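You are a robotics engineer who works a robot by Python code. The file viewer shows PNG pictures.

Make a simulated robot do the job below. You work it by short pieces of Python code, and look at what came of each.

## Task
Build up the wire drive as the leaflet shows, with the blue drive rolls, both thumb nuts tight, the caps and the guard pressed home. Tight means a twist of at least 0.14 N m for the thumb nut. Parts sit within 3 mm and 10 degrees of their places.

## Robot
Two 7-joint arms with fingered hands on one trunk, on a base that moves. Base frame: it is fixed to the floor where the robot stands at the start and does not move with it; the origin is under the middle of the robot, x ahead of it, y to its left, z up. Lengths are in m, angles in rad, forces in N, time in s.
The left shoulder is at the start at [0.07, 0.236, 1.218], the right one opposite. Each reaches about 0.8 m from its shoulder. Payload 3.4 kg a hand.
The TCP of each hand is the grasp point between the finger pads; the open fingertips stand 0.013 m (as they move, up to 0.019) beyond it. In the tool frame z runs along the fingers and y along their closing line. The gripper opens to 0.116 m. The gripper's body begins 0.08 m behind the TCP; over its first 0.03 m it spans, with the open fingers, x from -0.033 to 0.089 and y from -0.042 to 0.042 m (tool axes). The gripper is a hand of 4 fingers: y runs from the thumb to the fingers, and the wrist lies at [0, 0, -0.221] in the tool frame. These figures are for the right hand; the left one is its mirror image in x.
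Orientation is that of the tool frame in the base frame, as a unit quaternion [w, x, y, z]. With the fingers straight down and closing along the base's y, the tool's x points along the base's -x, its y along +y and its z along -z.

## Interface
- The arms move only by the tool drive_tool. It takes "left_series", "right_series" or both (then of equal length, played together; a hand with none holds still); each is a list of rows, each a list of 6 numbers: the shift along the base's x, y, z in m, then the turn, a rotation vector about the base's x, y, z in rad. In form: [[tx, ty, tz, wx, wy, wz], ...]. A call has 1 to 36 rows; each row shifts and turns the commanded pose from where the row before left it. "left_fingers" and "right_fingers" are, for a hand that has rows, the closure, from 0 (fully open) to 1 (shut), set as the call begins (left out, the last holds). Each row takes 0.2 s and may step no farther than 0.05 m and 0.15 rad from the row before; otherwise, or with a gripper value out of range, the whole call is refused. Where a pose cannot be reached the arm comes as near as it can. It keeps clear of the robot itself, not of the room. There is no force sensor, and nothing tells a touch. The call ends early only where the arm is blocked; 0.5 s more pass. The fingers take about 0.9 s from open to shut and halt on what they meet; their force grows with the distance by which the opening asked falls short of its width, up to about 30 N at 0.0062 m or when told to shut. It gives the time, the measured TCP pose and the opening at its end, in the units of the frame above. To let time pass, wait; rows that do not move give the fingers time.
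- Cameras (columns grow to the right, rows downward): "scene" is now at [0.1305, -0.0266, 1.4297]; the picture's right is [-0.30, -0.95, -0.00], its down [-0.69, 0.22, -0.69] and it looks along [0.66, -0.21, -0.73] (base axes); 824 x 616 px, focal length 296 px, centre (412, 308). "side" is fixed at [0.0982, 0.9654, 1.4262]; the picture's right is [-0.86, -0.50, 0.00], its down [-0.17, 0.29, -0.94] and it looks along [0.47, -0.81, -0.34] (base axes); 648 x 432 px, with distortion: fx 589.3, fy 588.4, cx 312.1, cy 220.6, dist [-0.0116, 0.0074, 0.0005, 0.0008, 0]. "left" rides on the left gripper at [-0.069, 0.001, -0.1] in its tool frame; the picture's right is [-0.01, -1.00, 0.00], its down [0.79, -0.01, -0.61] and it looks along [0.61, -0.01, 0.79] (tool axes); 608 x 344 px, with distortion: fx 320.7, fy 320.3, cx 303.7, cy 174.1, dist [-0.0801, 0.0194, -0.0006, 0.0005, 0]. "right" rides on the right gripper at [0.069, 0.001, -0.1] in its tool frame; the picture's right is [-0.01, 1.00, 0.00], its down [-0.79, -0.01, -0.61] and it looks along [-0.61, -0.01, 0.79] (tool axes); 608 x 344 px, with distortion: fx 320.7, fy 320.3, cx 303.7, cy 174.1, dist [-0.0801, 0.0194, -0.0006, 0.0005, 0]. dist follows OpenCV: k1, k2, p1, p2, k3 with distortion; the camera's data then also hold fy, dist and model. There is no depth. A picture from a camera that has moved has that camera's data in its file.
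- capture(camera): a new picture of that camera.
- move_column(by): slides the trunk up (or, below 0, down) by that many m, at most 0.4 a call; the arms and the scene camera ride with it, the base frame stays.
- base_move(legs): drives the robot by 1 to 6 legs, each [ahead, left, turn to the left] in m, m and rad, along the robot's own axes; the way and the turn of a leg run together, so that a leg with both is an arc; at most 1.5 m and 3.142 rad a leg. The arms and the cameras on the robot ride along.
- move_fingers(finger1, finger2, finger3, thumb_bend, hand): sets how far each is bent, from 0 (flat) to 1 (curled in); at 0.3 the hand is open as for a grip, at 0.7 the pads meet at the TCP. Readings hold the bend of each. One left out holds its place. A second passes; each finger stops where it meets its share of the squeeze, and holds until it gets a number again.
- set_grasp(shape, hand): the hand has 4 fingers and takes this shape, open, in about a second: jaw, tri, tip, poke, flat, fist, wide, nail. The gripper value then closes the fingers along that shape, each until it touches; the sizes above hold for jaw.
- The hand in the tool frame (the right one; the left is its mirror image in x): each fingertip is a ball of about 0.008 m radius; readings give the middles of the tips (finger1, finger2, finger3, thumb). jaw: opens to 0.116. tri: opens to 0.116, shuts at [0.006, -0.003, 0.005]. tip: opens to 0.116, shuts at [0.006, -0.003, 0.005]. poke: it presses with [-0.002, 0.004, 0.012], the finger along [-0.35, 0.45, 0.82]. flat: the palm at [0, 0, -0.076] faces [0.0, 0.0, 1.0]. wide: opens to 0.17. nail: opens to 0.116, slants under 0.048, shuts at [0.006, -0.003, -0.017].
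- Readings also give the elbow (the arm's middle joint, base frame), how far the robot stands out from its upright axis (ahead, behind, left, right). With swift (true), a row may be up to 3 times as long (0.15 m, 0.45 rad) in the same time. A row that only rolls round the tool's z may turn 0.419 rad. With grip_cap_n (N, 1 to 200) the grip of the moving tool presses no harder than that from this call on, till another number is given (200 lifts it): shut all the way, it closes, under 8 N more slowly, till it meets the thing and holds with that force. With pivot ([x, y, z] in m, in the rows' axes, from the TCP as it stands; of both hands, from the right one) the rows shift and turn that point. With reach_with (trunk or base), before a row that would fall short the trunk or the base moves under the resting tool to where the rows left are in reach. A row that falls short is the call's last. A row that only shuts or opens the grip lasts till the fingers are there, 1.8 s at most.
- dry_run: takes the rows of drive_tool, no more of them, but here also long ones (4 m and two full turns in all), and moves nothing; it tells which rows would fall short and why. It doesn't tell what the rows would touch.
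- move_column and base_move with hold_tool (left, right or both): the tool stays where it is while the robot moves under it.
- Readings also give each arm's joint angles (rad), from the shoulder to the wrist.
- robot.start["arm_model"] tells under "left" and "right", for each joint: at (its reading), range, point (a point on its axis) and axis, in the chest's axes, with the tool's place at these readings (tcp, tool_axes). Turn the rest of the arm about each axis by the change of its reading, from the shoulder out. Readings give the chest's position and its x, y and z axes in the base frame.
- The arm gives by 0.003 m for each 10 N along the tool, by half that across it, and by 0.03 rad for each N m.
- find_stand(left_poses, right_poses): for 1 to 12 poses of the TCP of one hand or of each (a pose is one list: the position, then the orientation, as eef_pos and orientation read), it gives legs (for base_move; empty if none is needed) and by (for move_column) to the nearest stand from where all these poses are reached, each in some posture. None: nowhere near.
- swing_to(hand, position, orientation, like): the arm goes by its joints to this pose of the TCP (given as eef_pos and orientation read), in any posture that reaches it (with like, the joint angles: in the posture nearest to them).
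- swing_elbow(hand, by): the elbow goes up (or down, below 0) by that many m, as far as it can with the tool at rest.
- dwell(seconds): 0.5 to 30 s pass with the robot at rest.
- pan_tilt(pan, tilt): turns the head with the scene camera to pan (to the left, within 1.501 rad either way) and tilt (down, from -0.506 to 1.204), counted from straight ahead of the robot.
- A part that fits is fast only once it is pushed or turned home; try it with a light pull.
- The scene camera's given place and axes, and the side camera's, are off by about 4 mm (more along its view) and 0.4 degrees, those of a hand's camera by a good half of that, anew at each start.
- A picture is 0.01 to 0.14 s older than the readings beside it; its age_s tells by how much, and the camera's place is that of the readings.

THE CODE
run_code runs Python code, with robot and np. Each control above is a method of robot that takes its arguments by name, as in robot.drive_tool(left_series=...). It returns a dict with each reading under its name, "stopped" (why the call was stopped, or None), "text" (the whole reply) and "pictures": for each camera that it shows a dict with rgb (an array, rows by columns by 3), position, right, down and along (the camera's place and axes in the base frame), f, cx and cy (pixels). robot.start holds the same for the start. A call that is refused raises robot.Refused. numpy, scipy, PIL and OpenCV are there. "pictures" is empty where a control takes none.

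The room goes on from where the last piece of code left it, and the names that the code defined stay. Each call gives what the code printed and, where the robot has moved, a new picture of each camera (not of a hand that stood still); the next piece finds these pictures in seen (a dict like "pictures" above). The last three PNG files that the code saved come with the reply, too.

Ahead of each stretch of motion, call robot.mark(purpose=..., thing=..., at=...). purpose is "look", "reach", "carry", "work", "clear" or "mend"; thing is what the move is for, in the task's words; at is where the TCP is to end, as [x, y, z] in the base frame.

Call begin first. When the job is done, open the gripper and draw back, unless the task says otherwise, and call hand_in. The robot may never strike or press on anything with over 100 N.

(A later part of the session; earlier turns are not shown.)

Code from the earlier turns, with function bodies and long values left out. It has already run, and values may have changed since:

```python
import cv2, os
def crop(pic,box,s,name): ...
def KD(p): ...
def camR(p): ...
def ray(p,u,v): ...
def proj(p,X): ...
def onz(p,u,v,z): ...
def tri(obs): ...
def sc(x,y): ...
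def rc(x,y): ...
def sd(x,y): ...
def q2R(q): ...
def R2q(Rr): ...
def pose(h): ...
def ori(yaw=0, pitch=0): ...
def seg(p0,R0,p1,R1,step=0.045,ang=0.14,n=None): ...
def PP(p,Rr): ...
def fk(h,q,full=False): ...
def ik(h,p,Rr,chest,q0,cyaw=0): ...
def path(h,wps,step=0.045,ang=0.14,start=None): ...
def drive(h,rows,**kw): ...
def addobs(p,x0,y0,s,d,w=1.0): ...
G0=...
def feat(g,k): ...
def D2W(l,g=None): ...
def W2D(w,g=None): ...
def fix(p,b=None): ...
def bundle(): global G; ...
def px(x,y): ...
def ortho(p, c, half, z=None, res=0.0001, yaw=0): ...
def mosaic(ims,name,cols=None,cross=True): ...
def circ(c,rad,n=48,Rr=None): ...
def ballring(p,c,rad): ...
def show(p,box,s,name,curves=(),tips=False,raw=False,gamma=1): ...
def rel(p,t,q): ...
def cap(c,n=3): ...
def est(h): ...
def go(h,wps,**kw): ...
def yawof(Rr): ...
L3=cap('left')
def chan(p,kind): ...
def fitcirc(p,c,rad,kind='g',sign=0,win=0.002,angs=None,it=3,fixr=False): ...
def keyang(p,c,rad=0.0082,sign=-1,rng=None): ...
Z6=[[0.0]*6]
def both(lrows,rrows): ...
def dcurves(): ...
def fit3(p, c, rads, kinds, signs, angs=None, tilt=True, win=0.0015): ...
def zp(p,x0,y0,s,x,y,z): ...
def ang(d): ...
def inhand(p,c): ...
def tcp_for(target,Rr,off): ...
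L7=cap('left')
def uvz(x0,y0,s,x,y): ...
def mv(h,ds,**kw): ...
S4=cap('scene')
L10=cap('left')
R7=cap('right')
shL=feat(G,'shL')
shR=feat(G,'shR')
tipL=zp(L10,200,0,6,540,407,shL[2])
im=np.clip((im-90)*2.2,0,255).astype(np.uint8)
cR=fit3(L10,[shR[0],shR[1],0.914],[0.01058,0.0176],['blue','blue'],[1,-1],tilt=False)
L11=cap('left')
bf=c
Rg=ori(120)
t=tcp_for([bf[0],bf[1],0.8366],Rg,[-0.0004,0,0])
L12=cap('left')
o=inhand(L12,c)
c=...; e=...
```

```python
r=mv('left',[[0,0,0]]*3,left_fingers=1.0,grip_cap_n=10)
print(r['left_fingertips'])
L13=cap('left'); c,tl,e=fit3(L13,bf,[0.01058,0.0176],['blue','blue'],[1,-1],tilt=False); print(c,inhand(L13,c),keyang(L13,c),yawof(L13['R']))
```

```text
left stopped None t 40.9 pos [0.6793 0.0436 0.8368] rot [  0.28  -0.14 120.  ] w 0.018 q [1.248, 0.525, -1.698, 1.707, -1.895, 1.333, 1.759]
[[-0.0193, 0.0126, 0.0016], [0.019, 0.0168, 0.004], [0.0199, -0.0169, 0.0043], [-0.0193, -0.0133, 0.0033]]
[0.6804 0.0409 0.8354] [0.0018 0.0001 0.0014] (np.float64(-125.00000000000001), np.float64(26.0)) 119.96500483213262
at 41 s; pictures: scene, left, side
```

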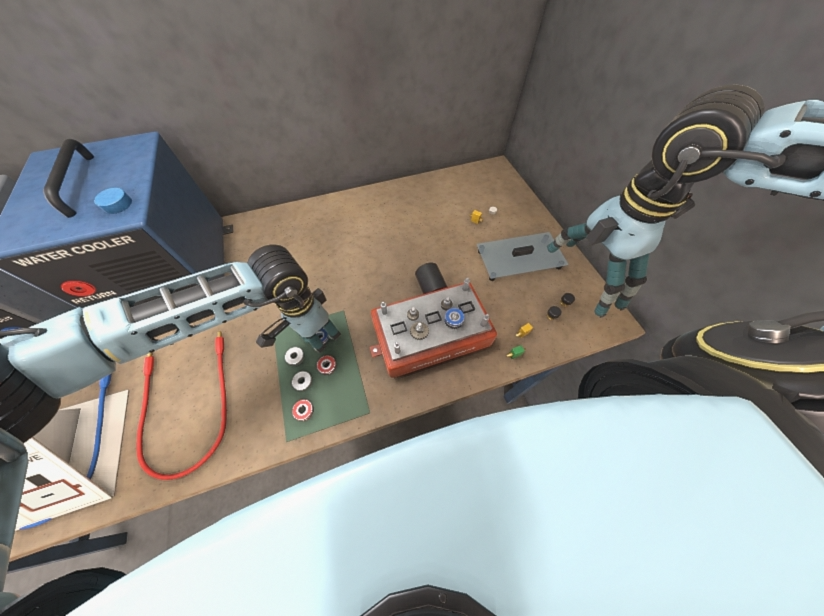

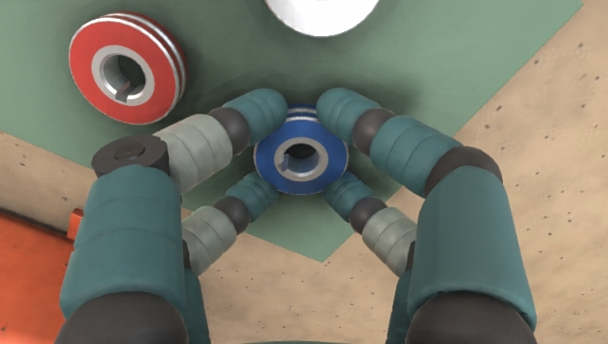

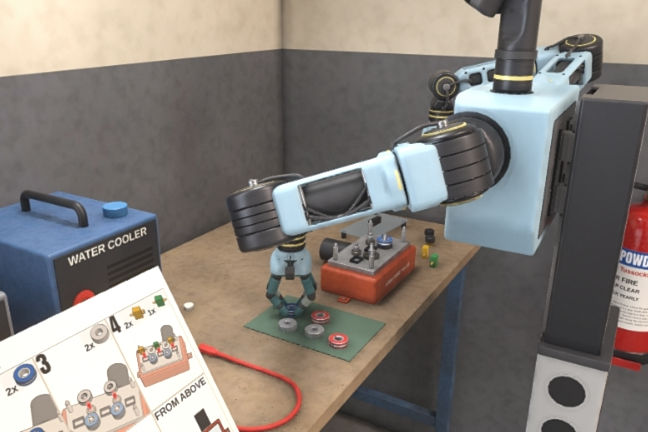

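```python
off=inhand(L13,c); Rp=ori(92.6)
robot.mark(purpose="carry", thing="blue drive roll", at=[float(shL[0]),float(shL[1]),0.915])
p0=est('left')[0]
t=tcp_for([shL[0],shL[1],0.950],Rp,off)
r=go('left',[(p0+[0,0,0.03],ori(120),0.03),([0.665,0.0,0.955],ori(112)),([0.60,-0.135,0.968],ori(95)),(t,Rp,0.02)])
L14=cap('left');R8=cap('right')
c,tl,e=fit3(L14,L14['tcp']+L14['R'].apply(off),[0.01058,0.0176],['blue','blue'],[1,-1]); print(c,tl,e,inhand(L14,c),keyang(L14,c),yawof(L14['R']),r['left_fingertips'])
show(L14,(220,20,420,210),6,'a.png',dcurves())
show(R8,(200,220,320,340),9,'b.png',dcurves()+[circ(c,0.01058)])
```

```text
left stopped None t 43.7 pos [ 0.5915 -0.1506  0.952 ] rot [-0.    0.13 92.84] w 0.0181 q [1.417, -0.047, -1.592, 1.618, -1.73, 1.56, 1.712]
[ 0.5916 -0.1527  0.9514] [ 0.4407 -0.4957] 0.04999873396808324 [ 0.0016 -0.      0.0007] (np.float64(-152.5), np.float64(25.0)) 92.74967508196413 [[-0.0191, 0.0118, 0.0028], [0.0193, 0.0163, 0.0027], [0.019, -0.0156, 0.0041], [-0.0193, -0.0133, 0.0033]]
at 44 s; pictures: scene, left, side, a.png, b.png
```

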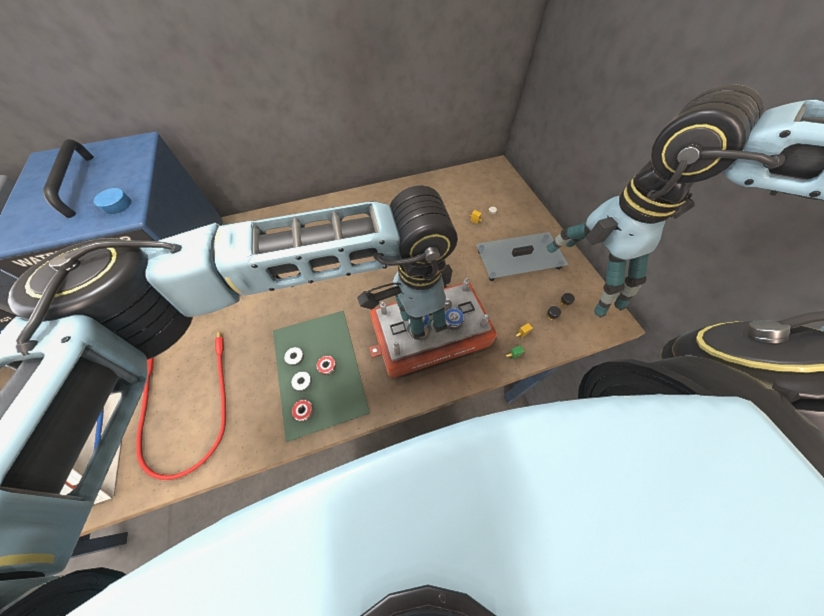

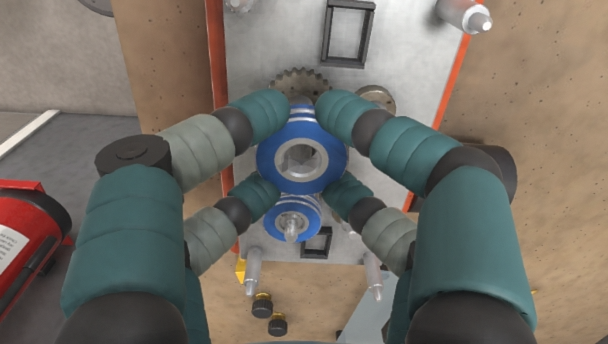

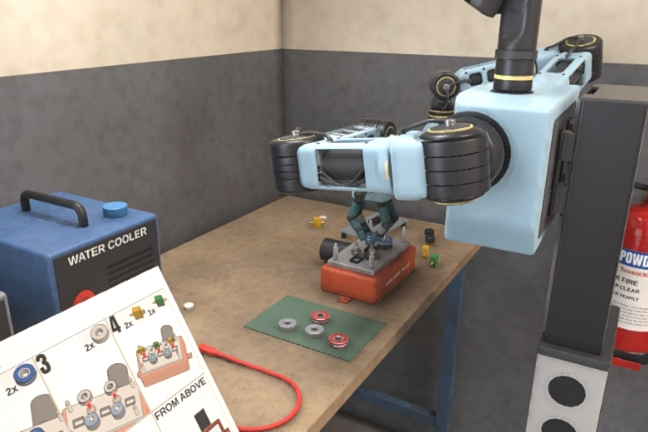

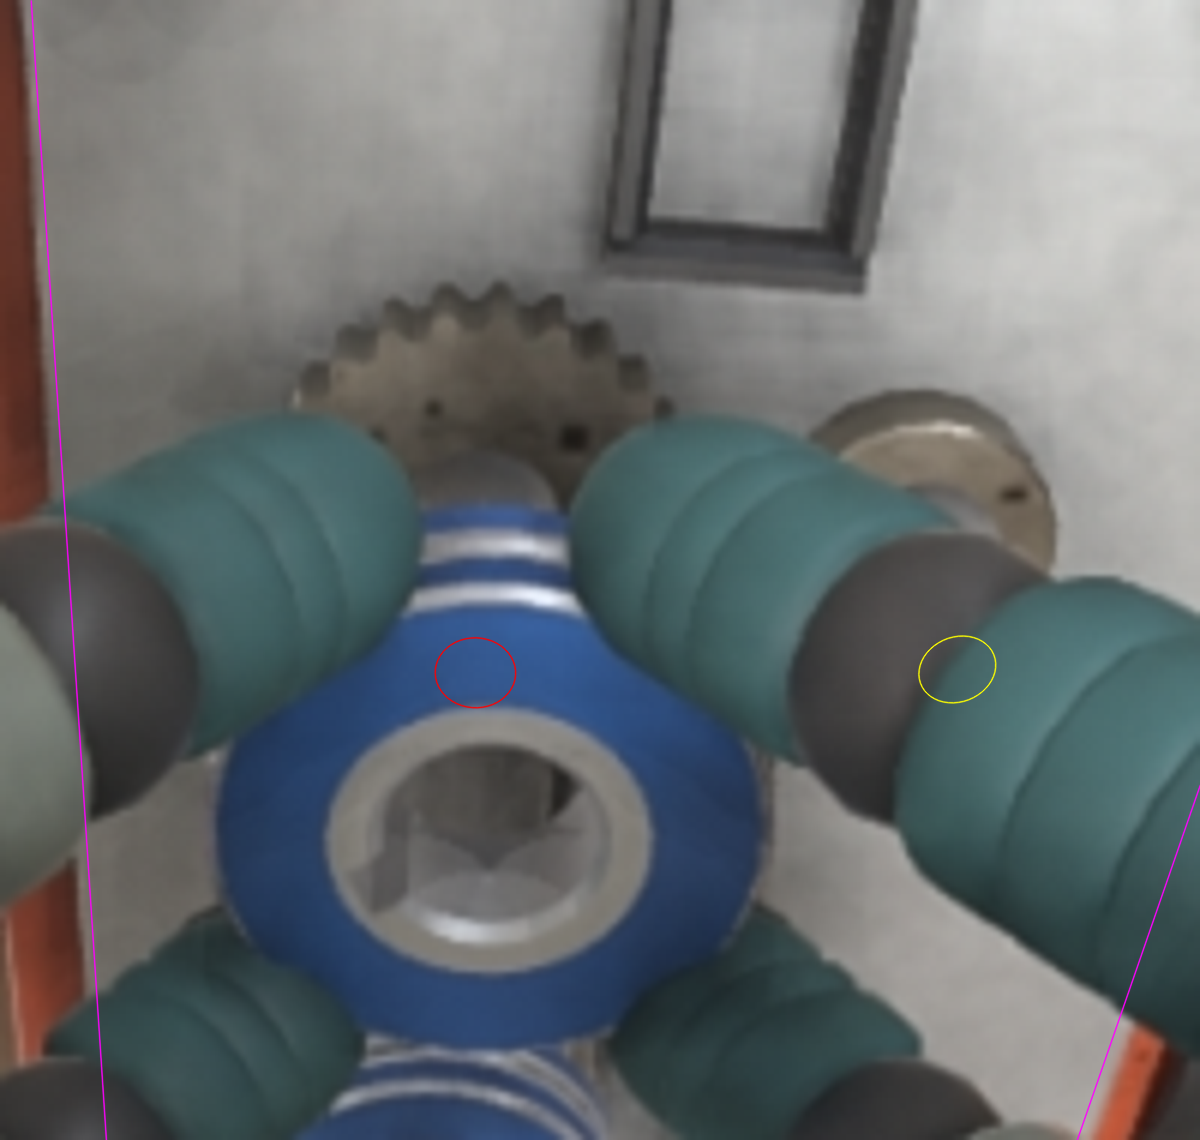

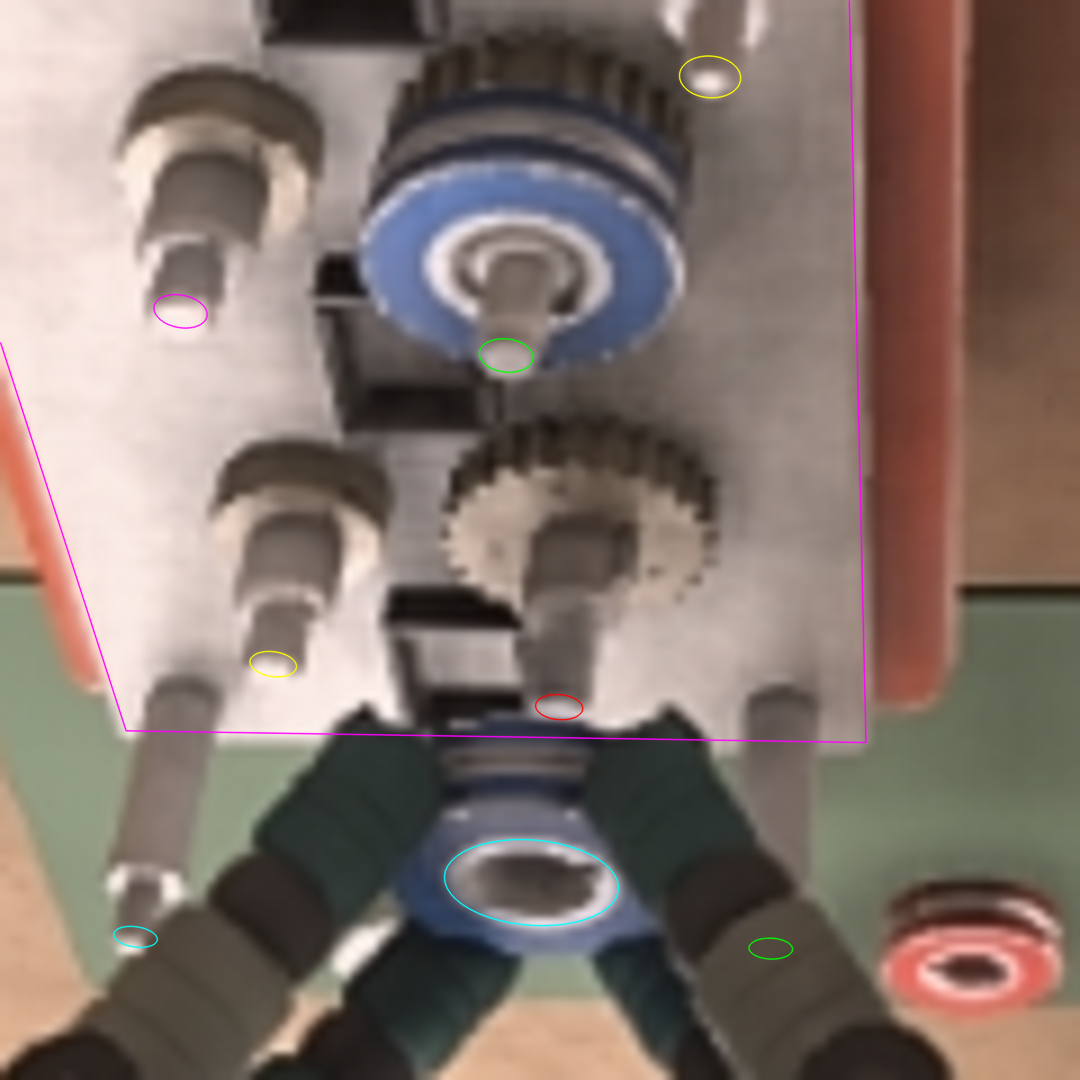

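```python
off=inhand(L14,c)
r=mv('left',[[-0.0011,-0.0006,-0.005],[0,0,-0.007],[0,0,-0.006],[0,0,-0.004]])
L15=cap('left');R9=cap('right')
c,tl,e=fit3(L15,L15['tcp']+L15['R'].apply(off),[0.01058,0.0176],['blue','blue'],[1,-1]); print(c,tl,e,inhand(L15,c),yawof(L15['R']))
show(L15,(252,110,352,200),12,'a.png',[circ(c,0.01058),circ([c[0],c[1],shL[2]+0.0004],0.003)])
show(R9,(220,260,300,340),13,'b.png')
```

```text
left stopped None t 45.2 pos [ 0.5898 -0.1542  0.9285] rot [-0.13  0.38 92.75] w 0.0177 q [1.381, -0.051, -1.632, 1.602, -1.763, 1.517, 1.707]
[ 0.5906 -0.155   0.928 ] [1.1049 0.3595] 0.061517609167661275 [ 0.0019 -0.      0.001 ] 92.6955320960939
at 45 s; pictures: scene, left, side, a.png, b.png
```

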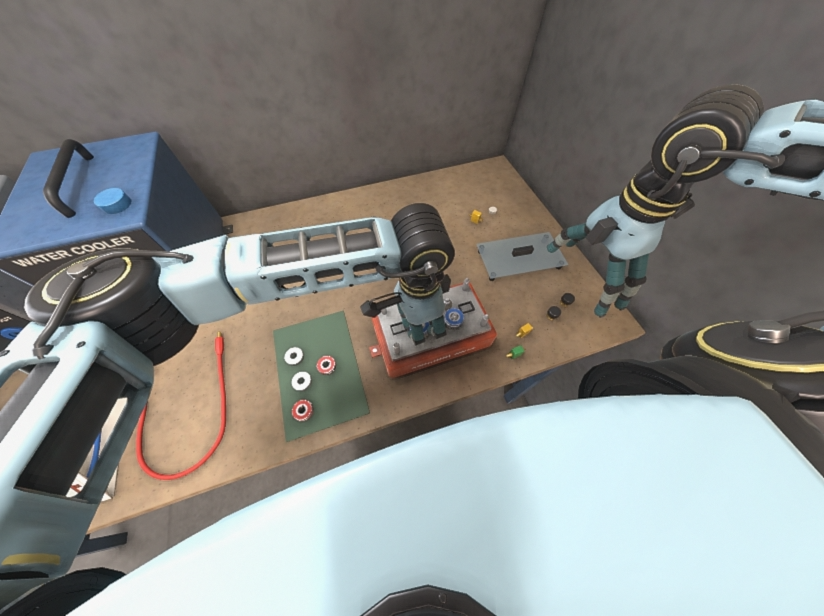

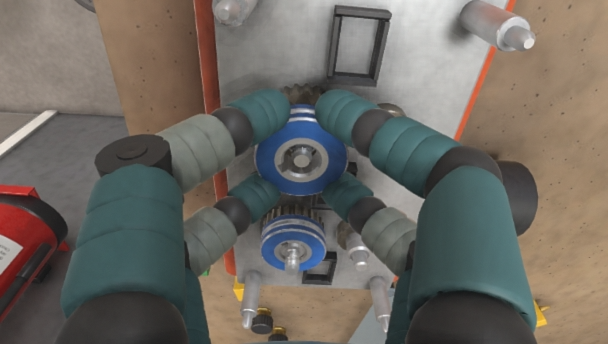

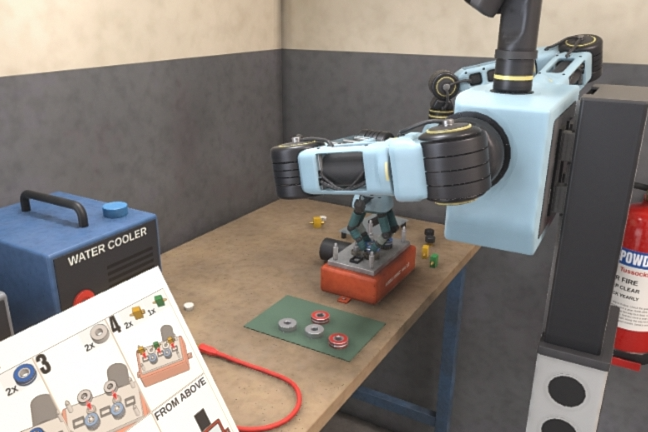

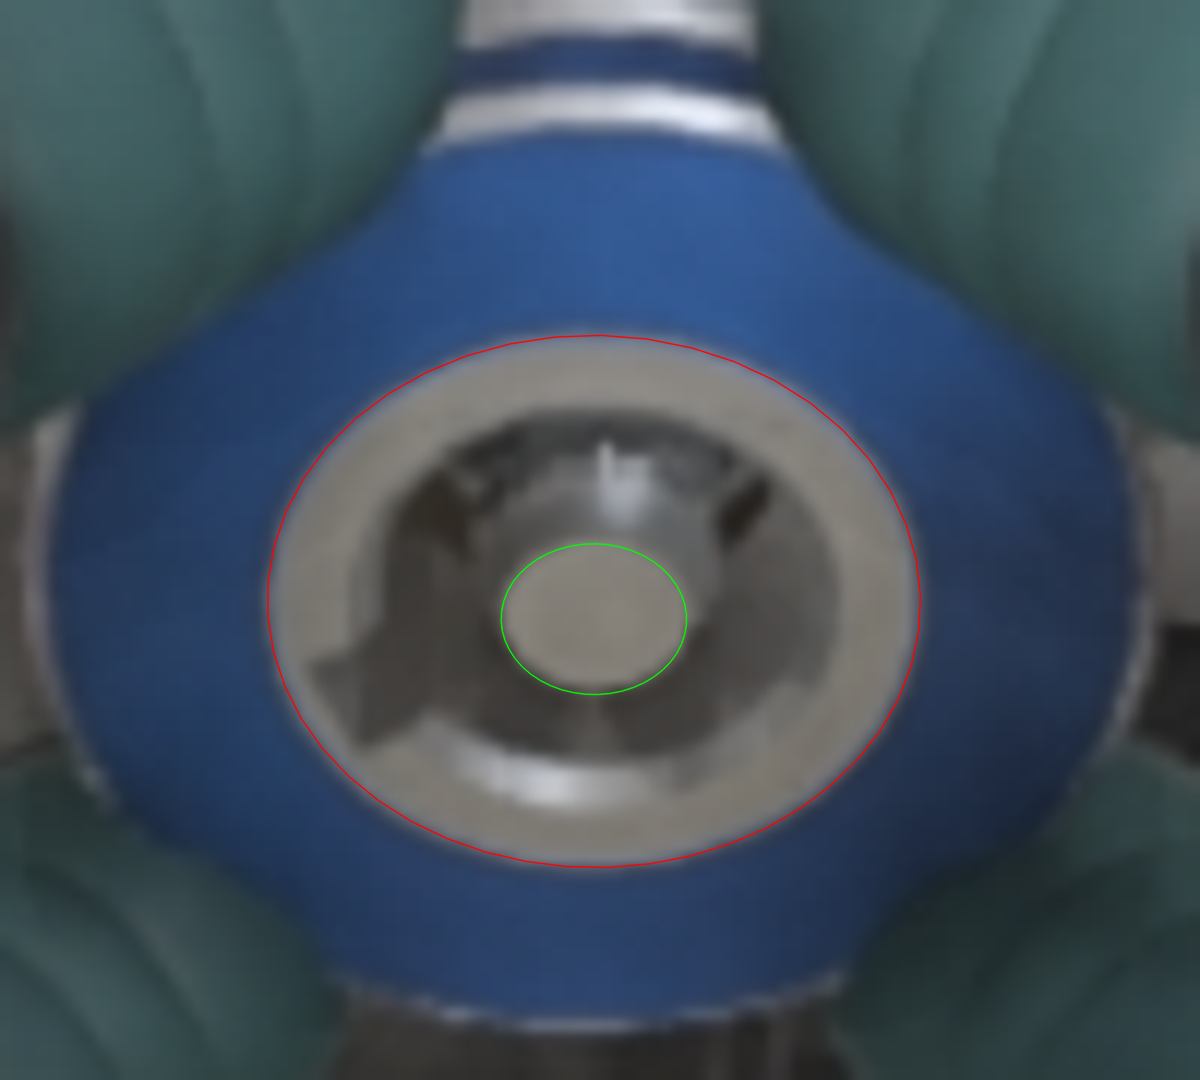

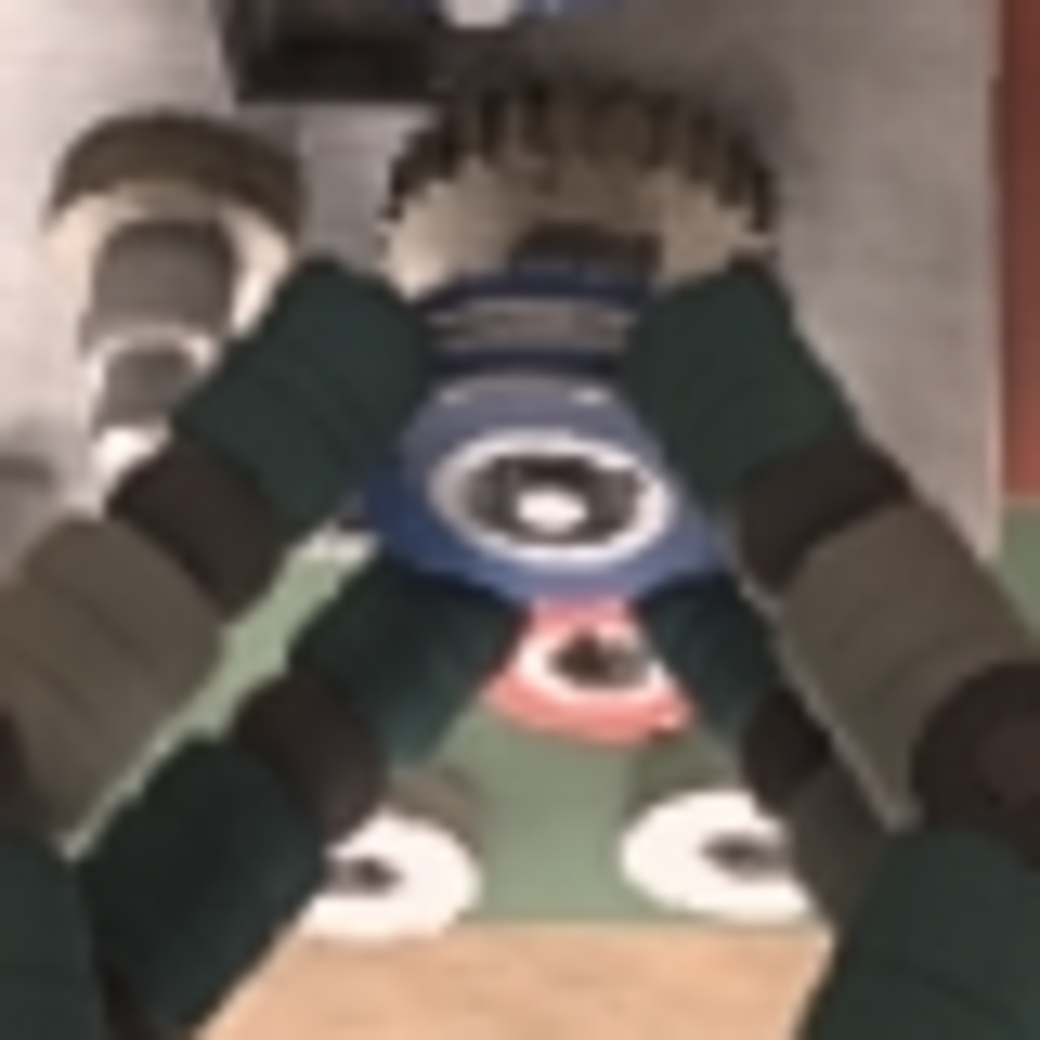

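```python
r=mv('left',[[0.0001,0.0005,-0.001],[0,0,-0.002],[0,0,-0.002],[0,0,-0.0025],[0,0,-0.0025],[0,0,-0.002],[0,0,-0.002]])
L16=cap('left');R10=cap('right')
c,tl,e=fit3(L16,L16['tcp']+L16['R'].apply(off),[0.01058,0.0176],['blue','blue'],[1,-1]); print(c,tl,e,inhand(L16,c),yawof(L16['R']))
show(L16,(252,110,352,210),11,'a.png',[circ([c[0],c[1],shL[2]+0.0004],0.003)])
show(R10,(220,240,300,320),13,'b.png')
```

```text
left stopped None t 46.8 pos [ 0.5904 -0.1522  0.9171] rot [-0.13  0.38 92.75] w 0.0176 q [1.363, -0.052, -1.653, 1.59, -1.782, 1.496, 1.702]
[ 0.5905 -0.1534  0.9159] [0.4527 0.1807] 0.06358598383477201 [0.0018 0.0001 0.0008] 92.74983566862885
at 47 s; pictures: scene, left, side, a.png, b.png
```

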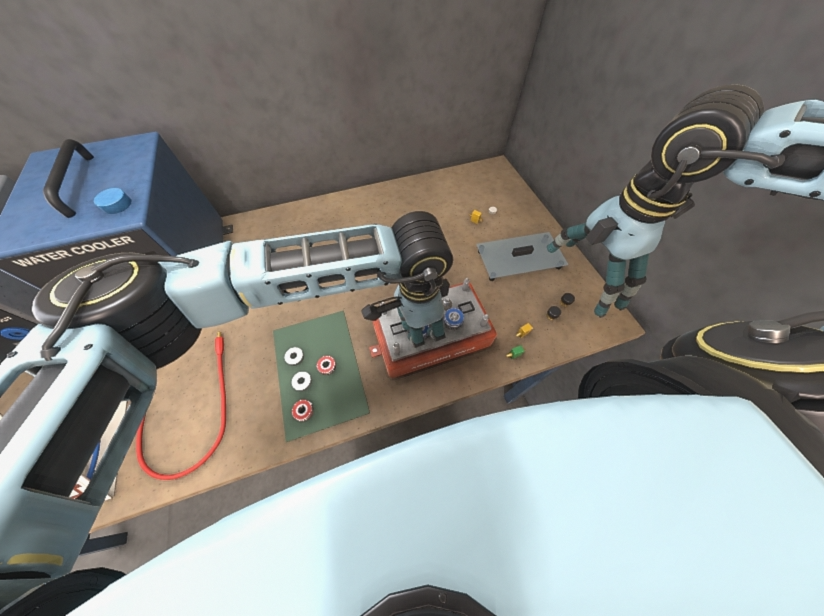

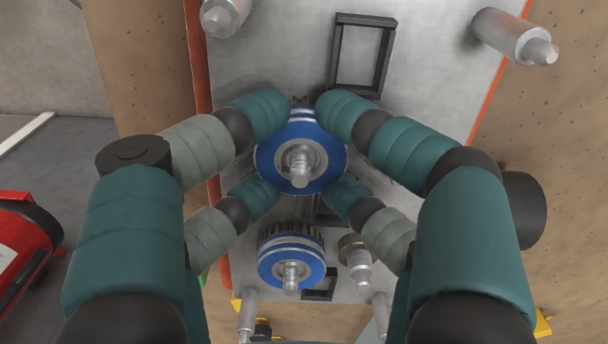

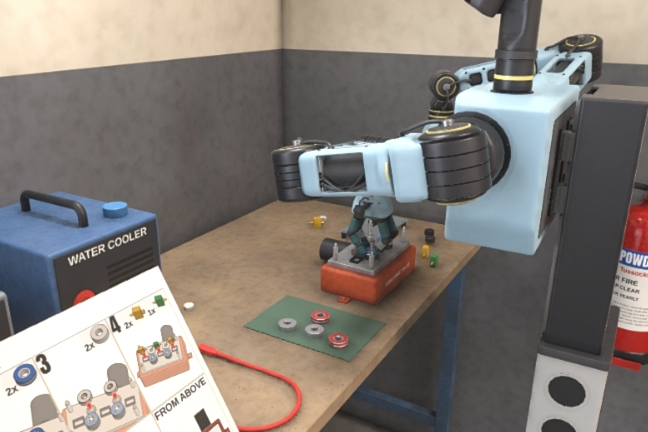

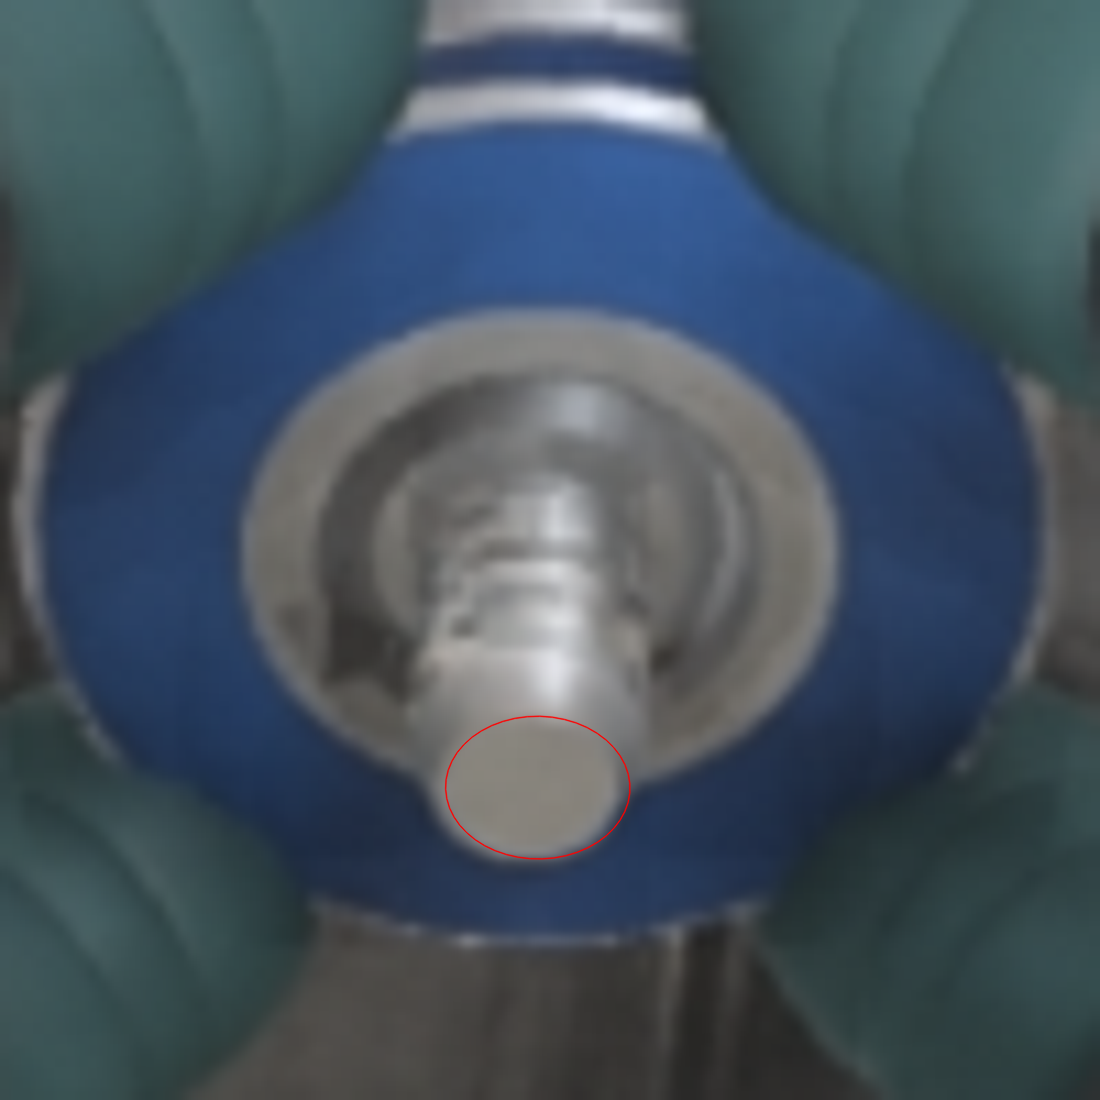

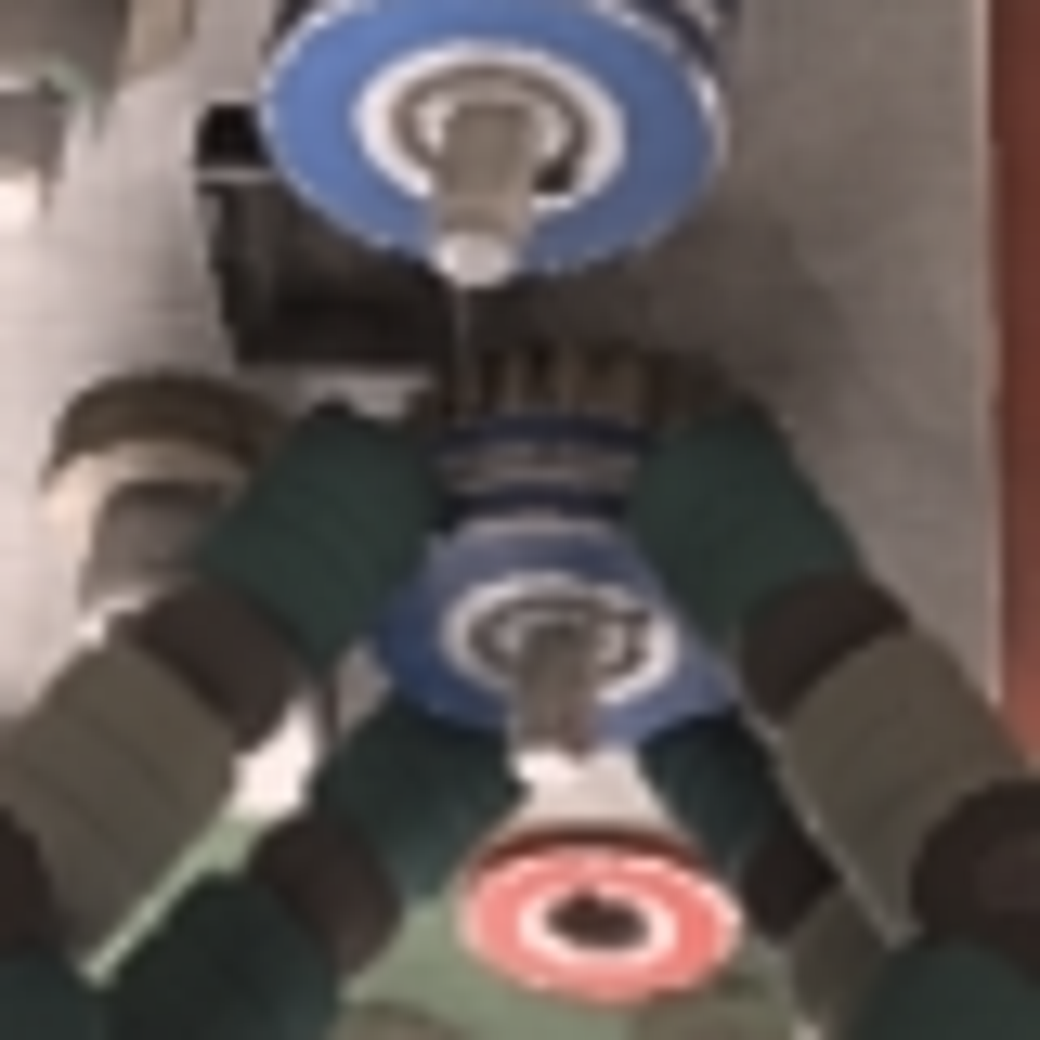

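```python
robot.mark(purpose="clear", thing="blue drive roll", at=[0.59,-0.152,0.955])
r=mv('left',[[0,0,0.0005],[0,0,0.0005],[0,0,0.0],[0,0,0.002],[0,0,0.012],[0,0,0.022]],left_fingers=0.6)
print(r['left_fingertips'])
g1=fitcirc(S4,onz(fix(S4),294,355,0.8355),0.018,'g',-1,win=0.004); g2=fitcirc(S4,onz(fix(S4),301,380,0.8355),0.018,'g',-1,win=0.004); print(g1,g2)
print(fitcirc(L3,g1[0],0.018,'g',-1,win=0.003),fitcirc(L3,g1[0],0.0075,'g',1,win=0.003))
g1=g1[0];g2=g2[0]
FAR=np.array([0.019,0,0]);NEAR=np.array([-0.019,0,0])
t=tcp_for([g1[0],g1[1],0.878],ori(0),FAR)
robot.mark(purpose="reach", thing="grey pressure roll", at=[float(t[0]),float(t[1]),0.8365])
r=go('left',[([0.635,-0.03,0.965],ori(50)),([t[0]-0.005,t[1]-0.015,0.92],ori(10)),(t,ori(0))])
L17=cap('left');R11=cap('right')
a=fitcirc(L17,g1,0.018,'g',-1,win=0.003);b=fitcirc(L17,g1,0.0075,'g',1,win=0.003);print(a,b,inhand(L17,a[0]))
show(L17,(150,20,460,270),4,'a.png',[circ(a[0],a[1]),circ(b[0],b[1])],tips=True)
show(R11,(200,200,320,320),9,'b.png')
```

```text
left stopped None t 49.4 pos [ 0.5896 -0.1514  0.9524] rot [-0.13  0.38 92.75] w 0.0469 q [1.417, -0.045, -1.59, 1.623, -1.726, 1.559, 1.716]
[[-0.0192, 0.0315, 0.0037], [0.0193, 0.0318, 0.0038], [0.0187, -0.0327, 0.0054], [-0.0189, -0.0302, 0.0052]]
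(array([0.6525, 0.0994, 0.8355]), np.float64(0.018680523682041268), 0.22179458631790827, 72) (array([0.5945, 0.0931, 0.8355]), np.float64(0.0186906826408916), 0.2564260145025074, 72)
(array([0.6535, 0.0996, 0.8355]), np.float64(0.018215629092846658), 0.16292017462498332, 72) (array([0.6537, 0.0998, 0.8355]), np.float64(0.007661423916699503), 0.09954458502868957, 72)
left stopped None t 52.6 pos [0.6724 0.0996 0.8768] rot [-0.11  0.    0.  ] w 0.0467 q [1.368, 0.749, -1.726, 1.899, -1.812, 1.342, -0.384]
(array([0.6544, 0.0995, 0.8355]), np.float64(0.018001057772446757), 0.09644624483096456, 72) (array([0.6543, 0.0996, 0.8355]), np.float64(0.007767373619675166), 0.07571463960962063, 72) [0.0184 0.0002 0.0415]
at 53 s; pictures: scene, left, side, a.png, b.png
```

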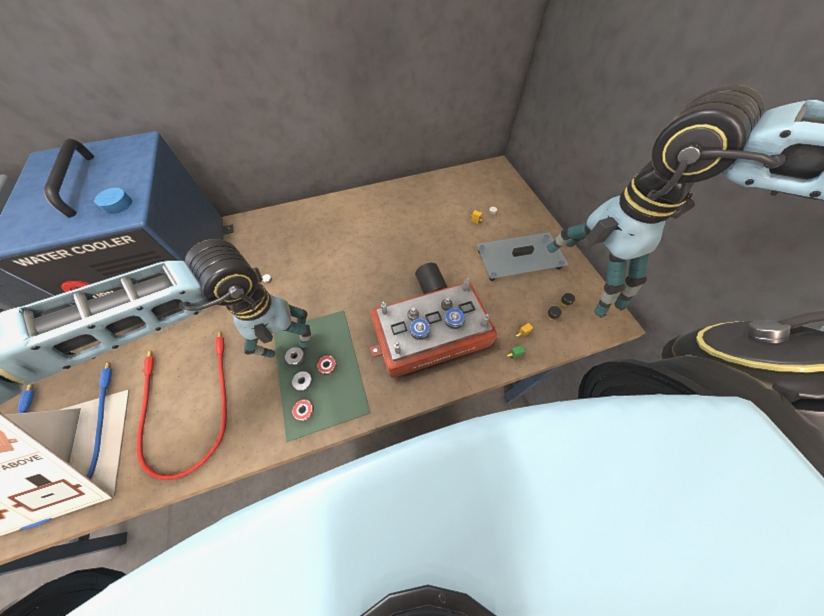

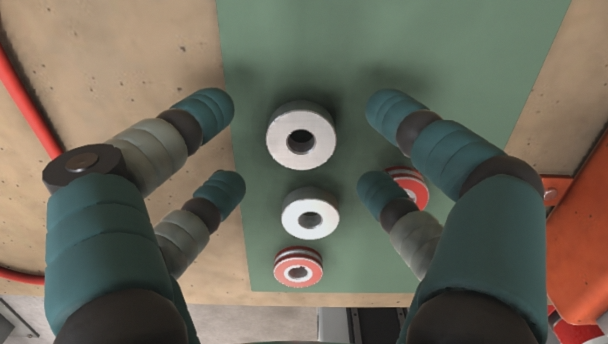

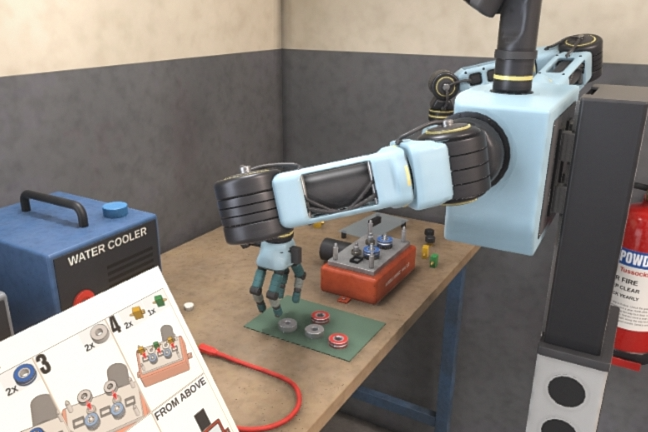

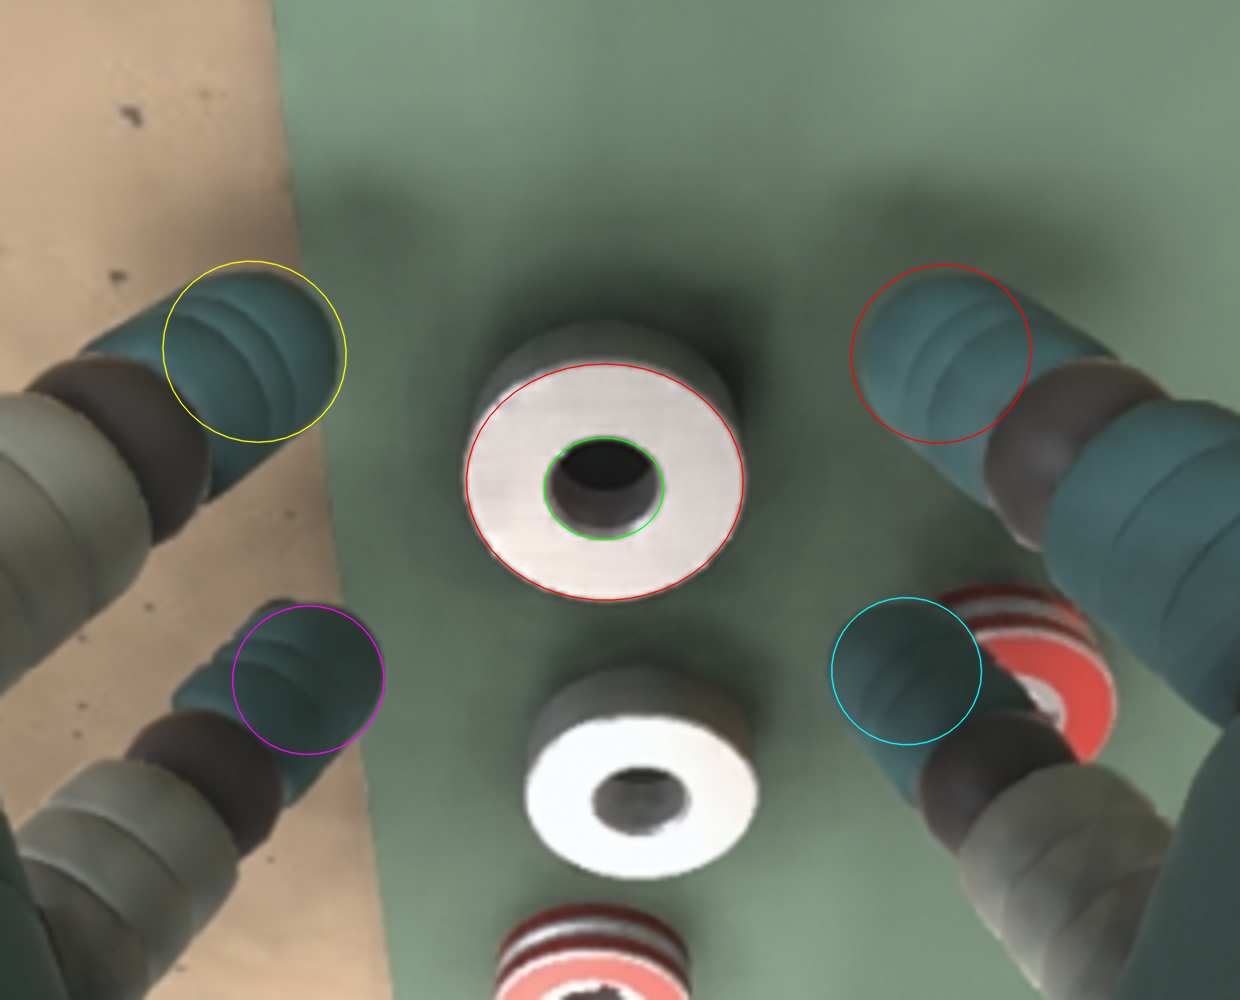

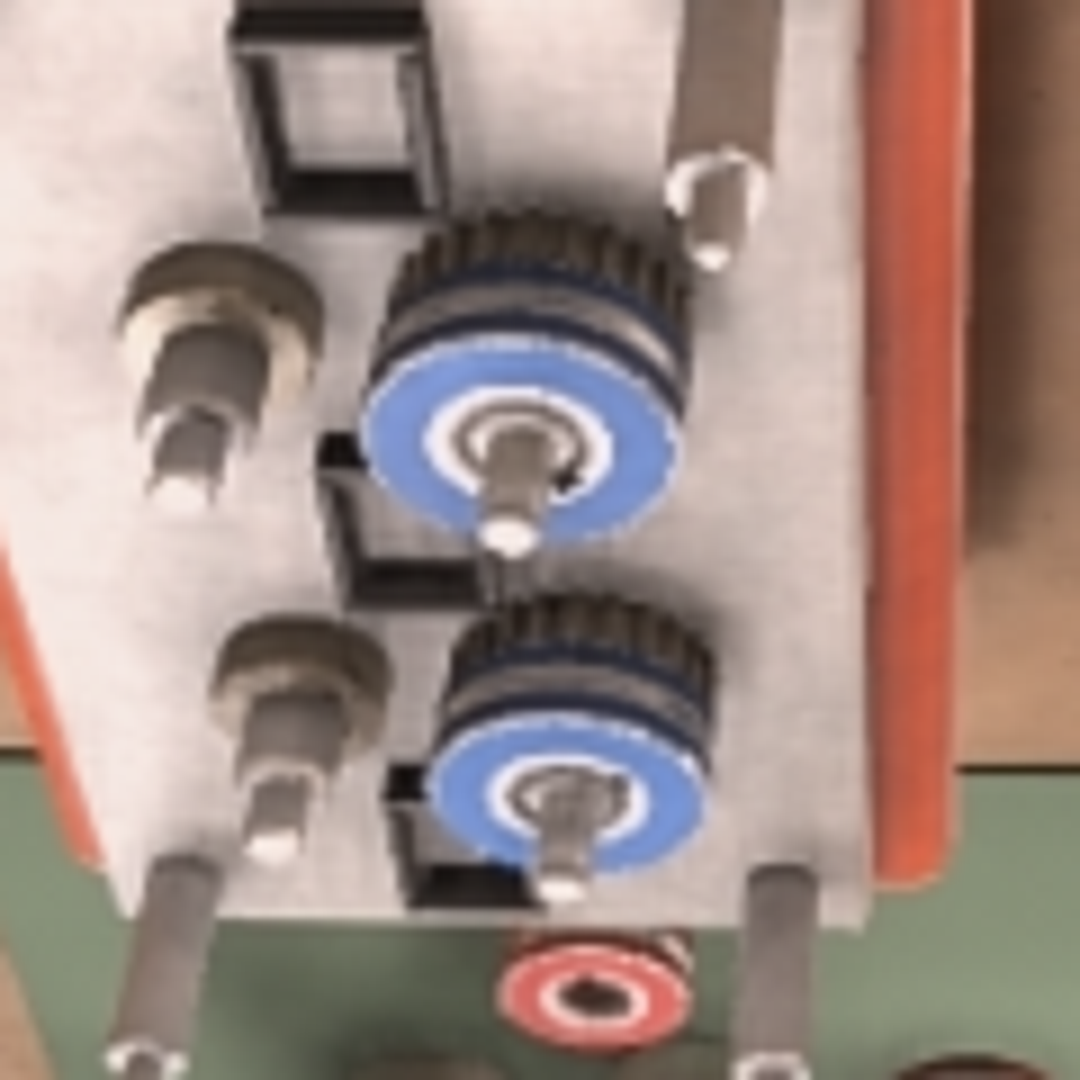

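```python
g1=a[0]; g2=fitcirc(L17,g2,0.018,'g',-1,win=0.003)[0]; print(g2)
t=tcp_for([g1[0]-0.0002,g1[1],0.8364],ori(0),FAR)
r=go('left',[([t[0],t[1],0.856],ori(0),0.022),(t,ori(0),0.01)])
L18=cap('left'); a=fitcirc(L18,g1,0.018,'g',-1); o=inhand(L18,a[0]); print(a,o)
if abs(o[0]-0.019)<0.0013 and abs(o[1])<0.003 and -0.001<o[2]<0.0025:
    r=mv('left',[[0,0,0]]*3,left_fingers=0.76,grip_cap_n=10)
    print(r['left_fingertips'])
    L19=cap('left'); a=fitcirc(L19,g1,0.018,'g',-1); o=inhand(L19,a[0]); print(a,o)
    show(L19,(150,60,460,290),4,'a.png',[circ(a[0],a[1])],tips=True)
```

```text
[0.5966 0.0934 0.8355]
left stopped None t 53.7 pos [0.6714 0.0994 0.8372] rot [-0.11  0.    0.  ] w 0.0467 q [1.326, 0.71, -1.792, 1.833, -1.861, 1.257, -0.386]
(array([0.6529, 0.1002, 0.8355]), np.float64(0.018038051143270728), 0.05348999750190084, 72) [0.0188 0.0012 0.0023]
left stopped None t 55.6 pos [0.6717 0.0997 0.8377] rot [-0.11  0.    0.  ] w 0.0275 q [1.328, 0.712, -1.791, 1.831, -1.859, 1.257, -0.387]
[[-0.0195, 0.0212, 0.0051], [0.0191, 0.024, 0.0051], [0.0193, -0.0241, 0.0052], [-0.0196, -0.0214, 0.0046]]
(array([0.6528, 0.0994, 0.8355]), np.float64(0.01803498471838747), 0.05930731765847394, 72) [0.0193 0.0002 0.0028]
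at 56 s; pictures: scene, left, side, a.png
```

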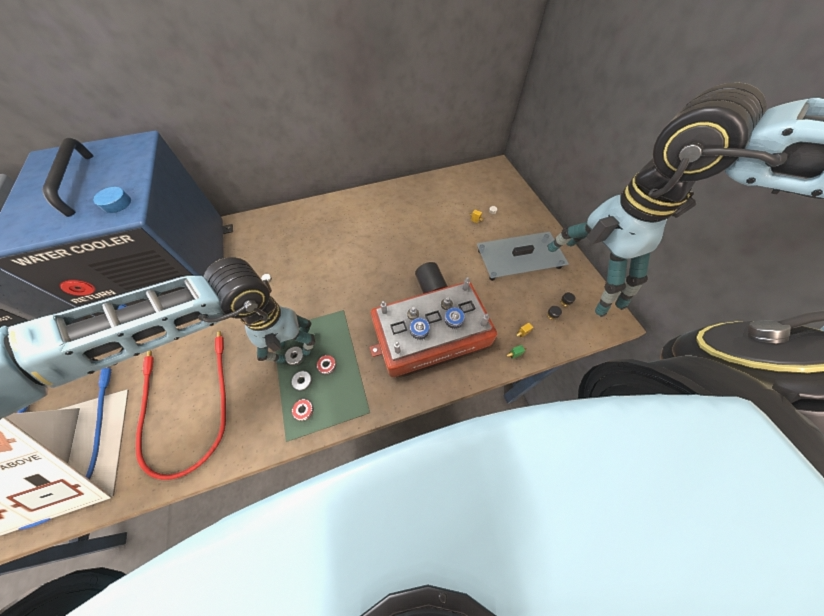

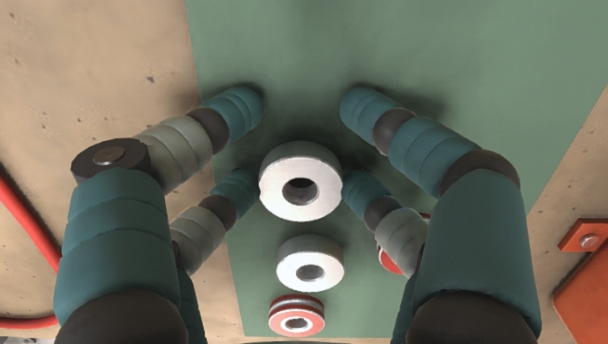

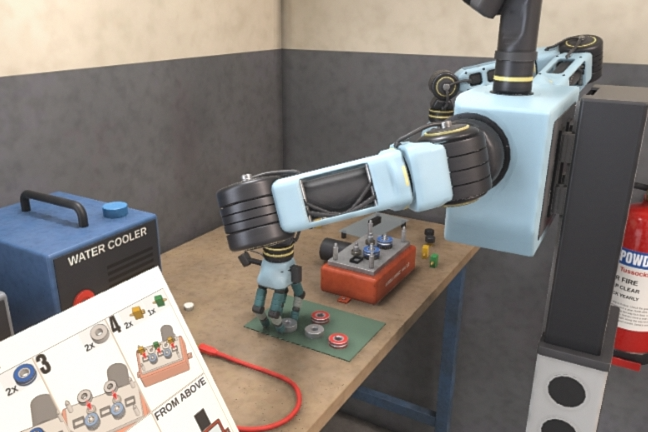

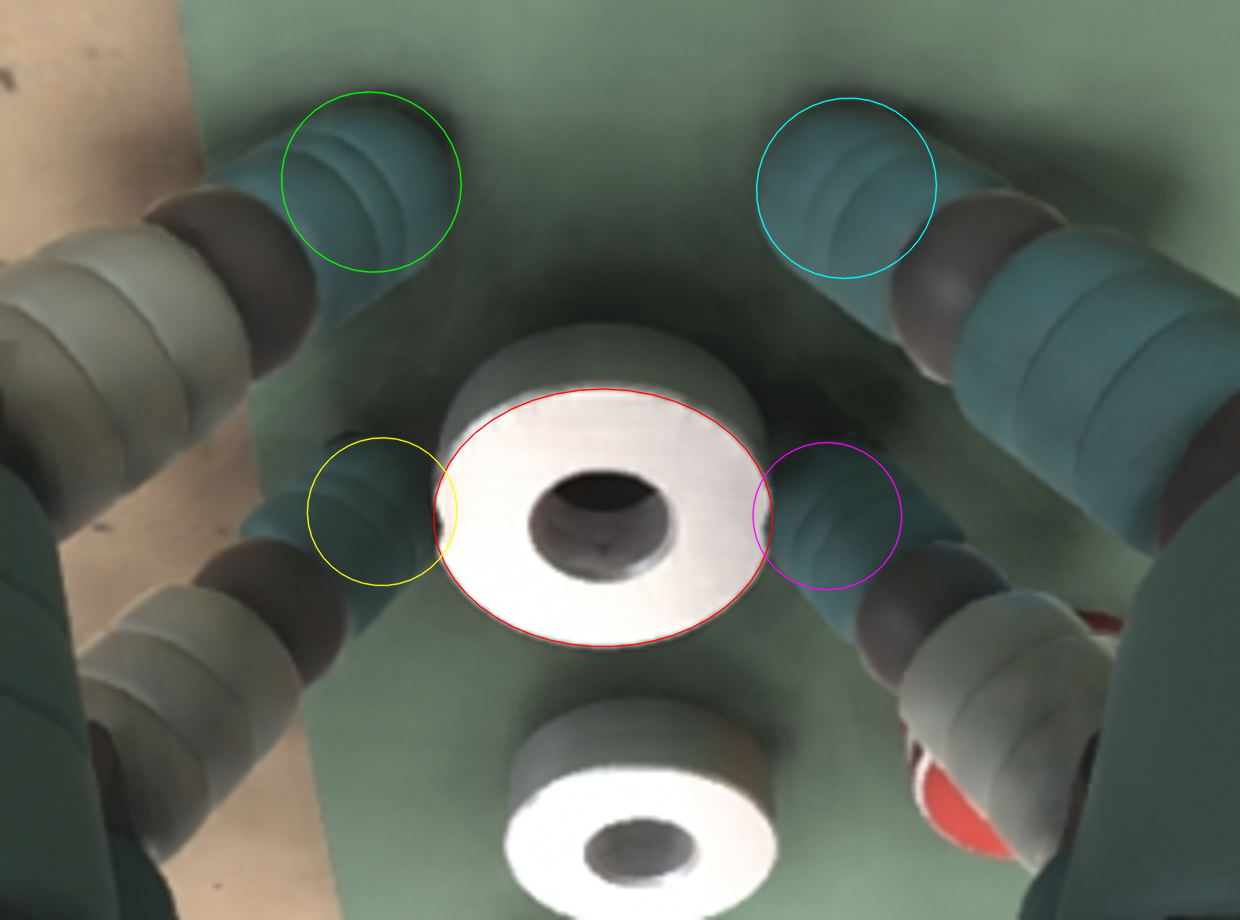

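```python
off=o.copy(); piR=feat(G,'piR');piL=feat(G,'piL')
robot.mark(purpose="carry", thing="grey pressure roll", at=[float(piR[0]+0.019),float(piR[1]),0.917])
p0=est('left')[0]; t=tcp_for([piR[0],piR[1],0.955],ori(0),off)
r=go('left',[(p0+[0,0,0.024],ori(0),0.012),([0.665,0.04,0.955],ori(0)),([0.65,-0.19,0.972],ori(0)),(t,ori(0),0.025)])
L20=cap('left');R12=cap('right')
def greyfit(p,off,tilt=True):
    return fit3(p,p['tcp']+p['R'].apply(off),[0.01803,0.00777],['g','g'],[-1,1],tilt=tilt)
print(greyfit(L19,off),inhand(L19,greyfit(L19,off)[0]))
c,tl,e=greyfit(L20,off); print(c,tl,e,inhand(L20,c),r['left_fingertips'])
show(L20,(200,60,420,260),6,'a.png',[circ(c,0.01803),circ(c,0.00777)]+dcurves())
show(R12,(170,200,310,340),8,'b.png',[circ(c,0.01803),circ(c,0.00777)]+dcurves())
```

```text
left stopped None t 59.0 pos [ 0.6488 -0.2257  0.9579] rot [0.23 0.11 0.  ] w 0.0276 q [1.48, -0.382, -1.611, 1.007, -1.639, 1.522, -0.182]
(array([0.6531, 0.0995, 0.8359]), array([-0.1007,  0.4588]), 0.08923393843916078) [0.019  0.0002 0.0025]
[ 0.63   -0.225   0.9561] [-0.3551  1.0975] 0.14959499687365074 [0.0182 0.0004 0.0019] [[-0.019, 0.0216, 0.0041], [0.0186, 0.0229, 0.0049], [0.0184, -0.023, 0.0049], [-0.0196, -0.0214, 0.0046]]
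at 59 s; pictures: scene, left, side, a.png, b.png
```

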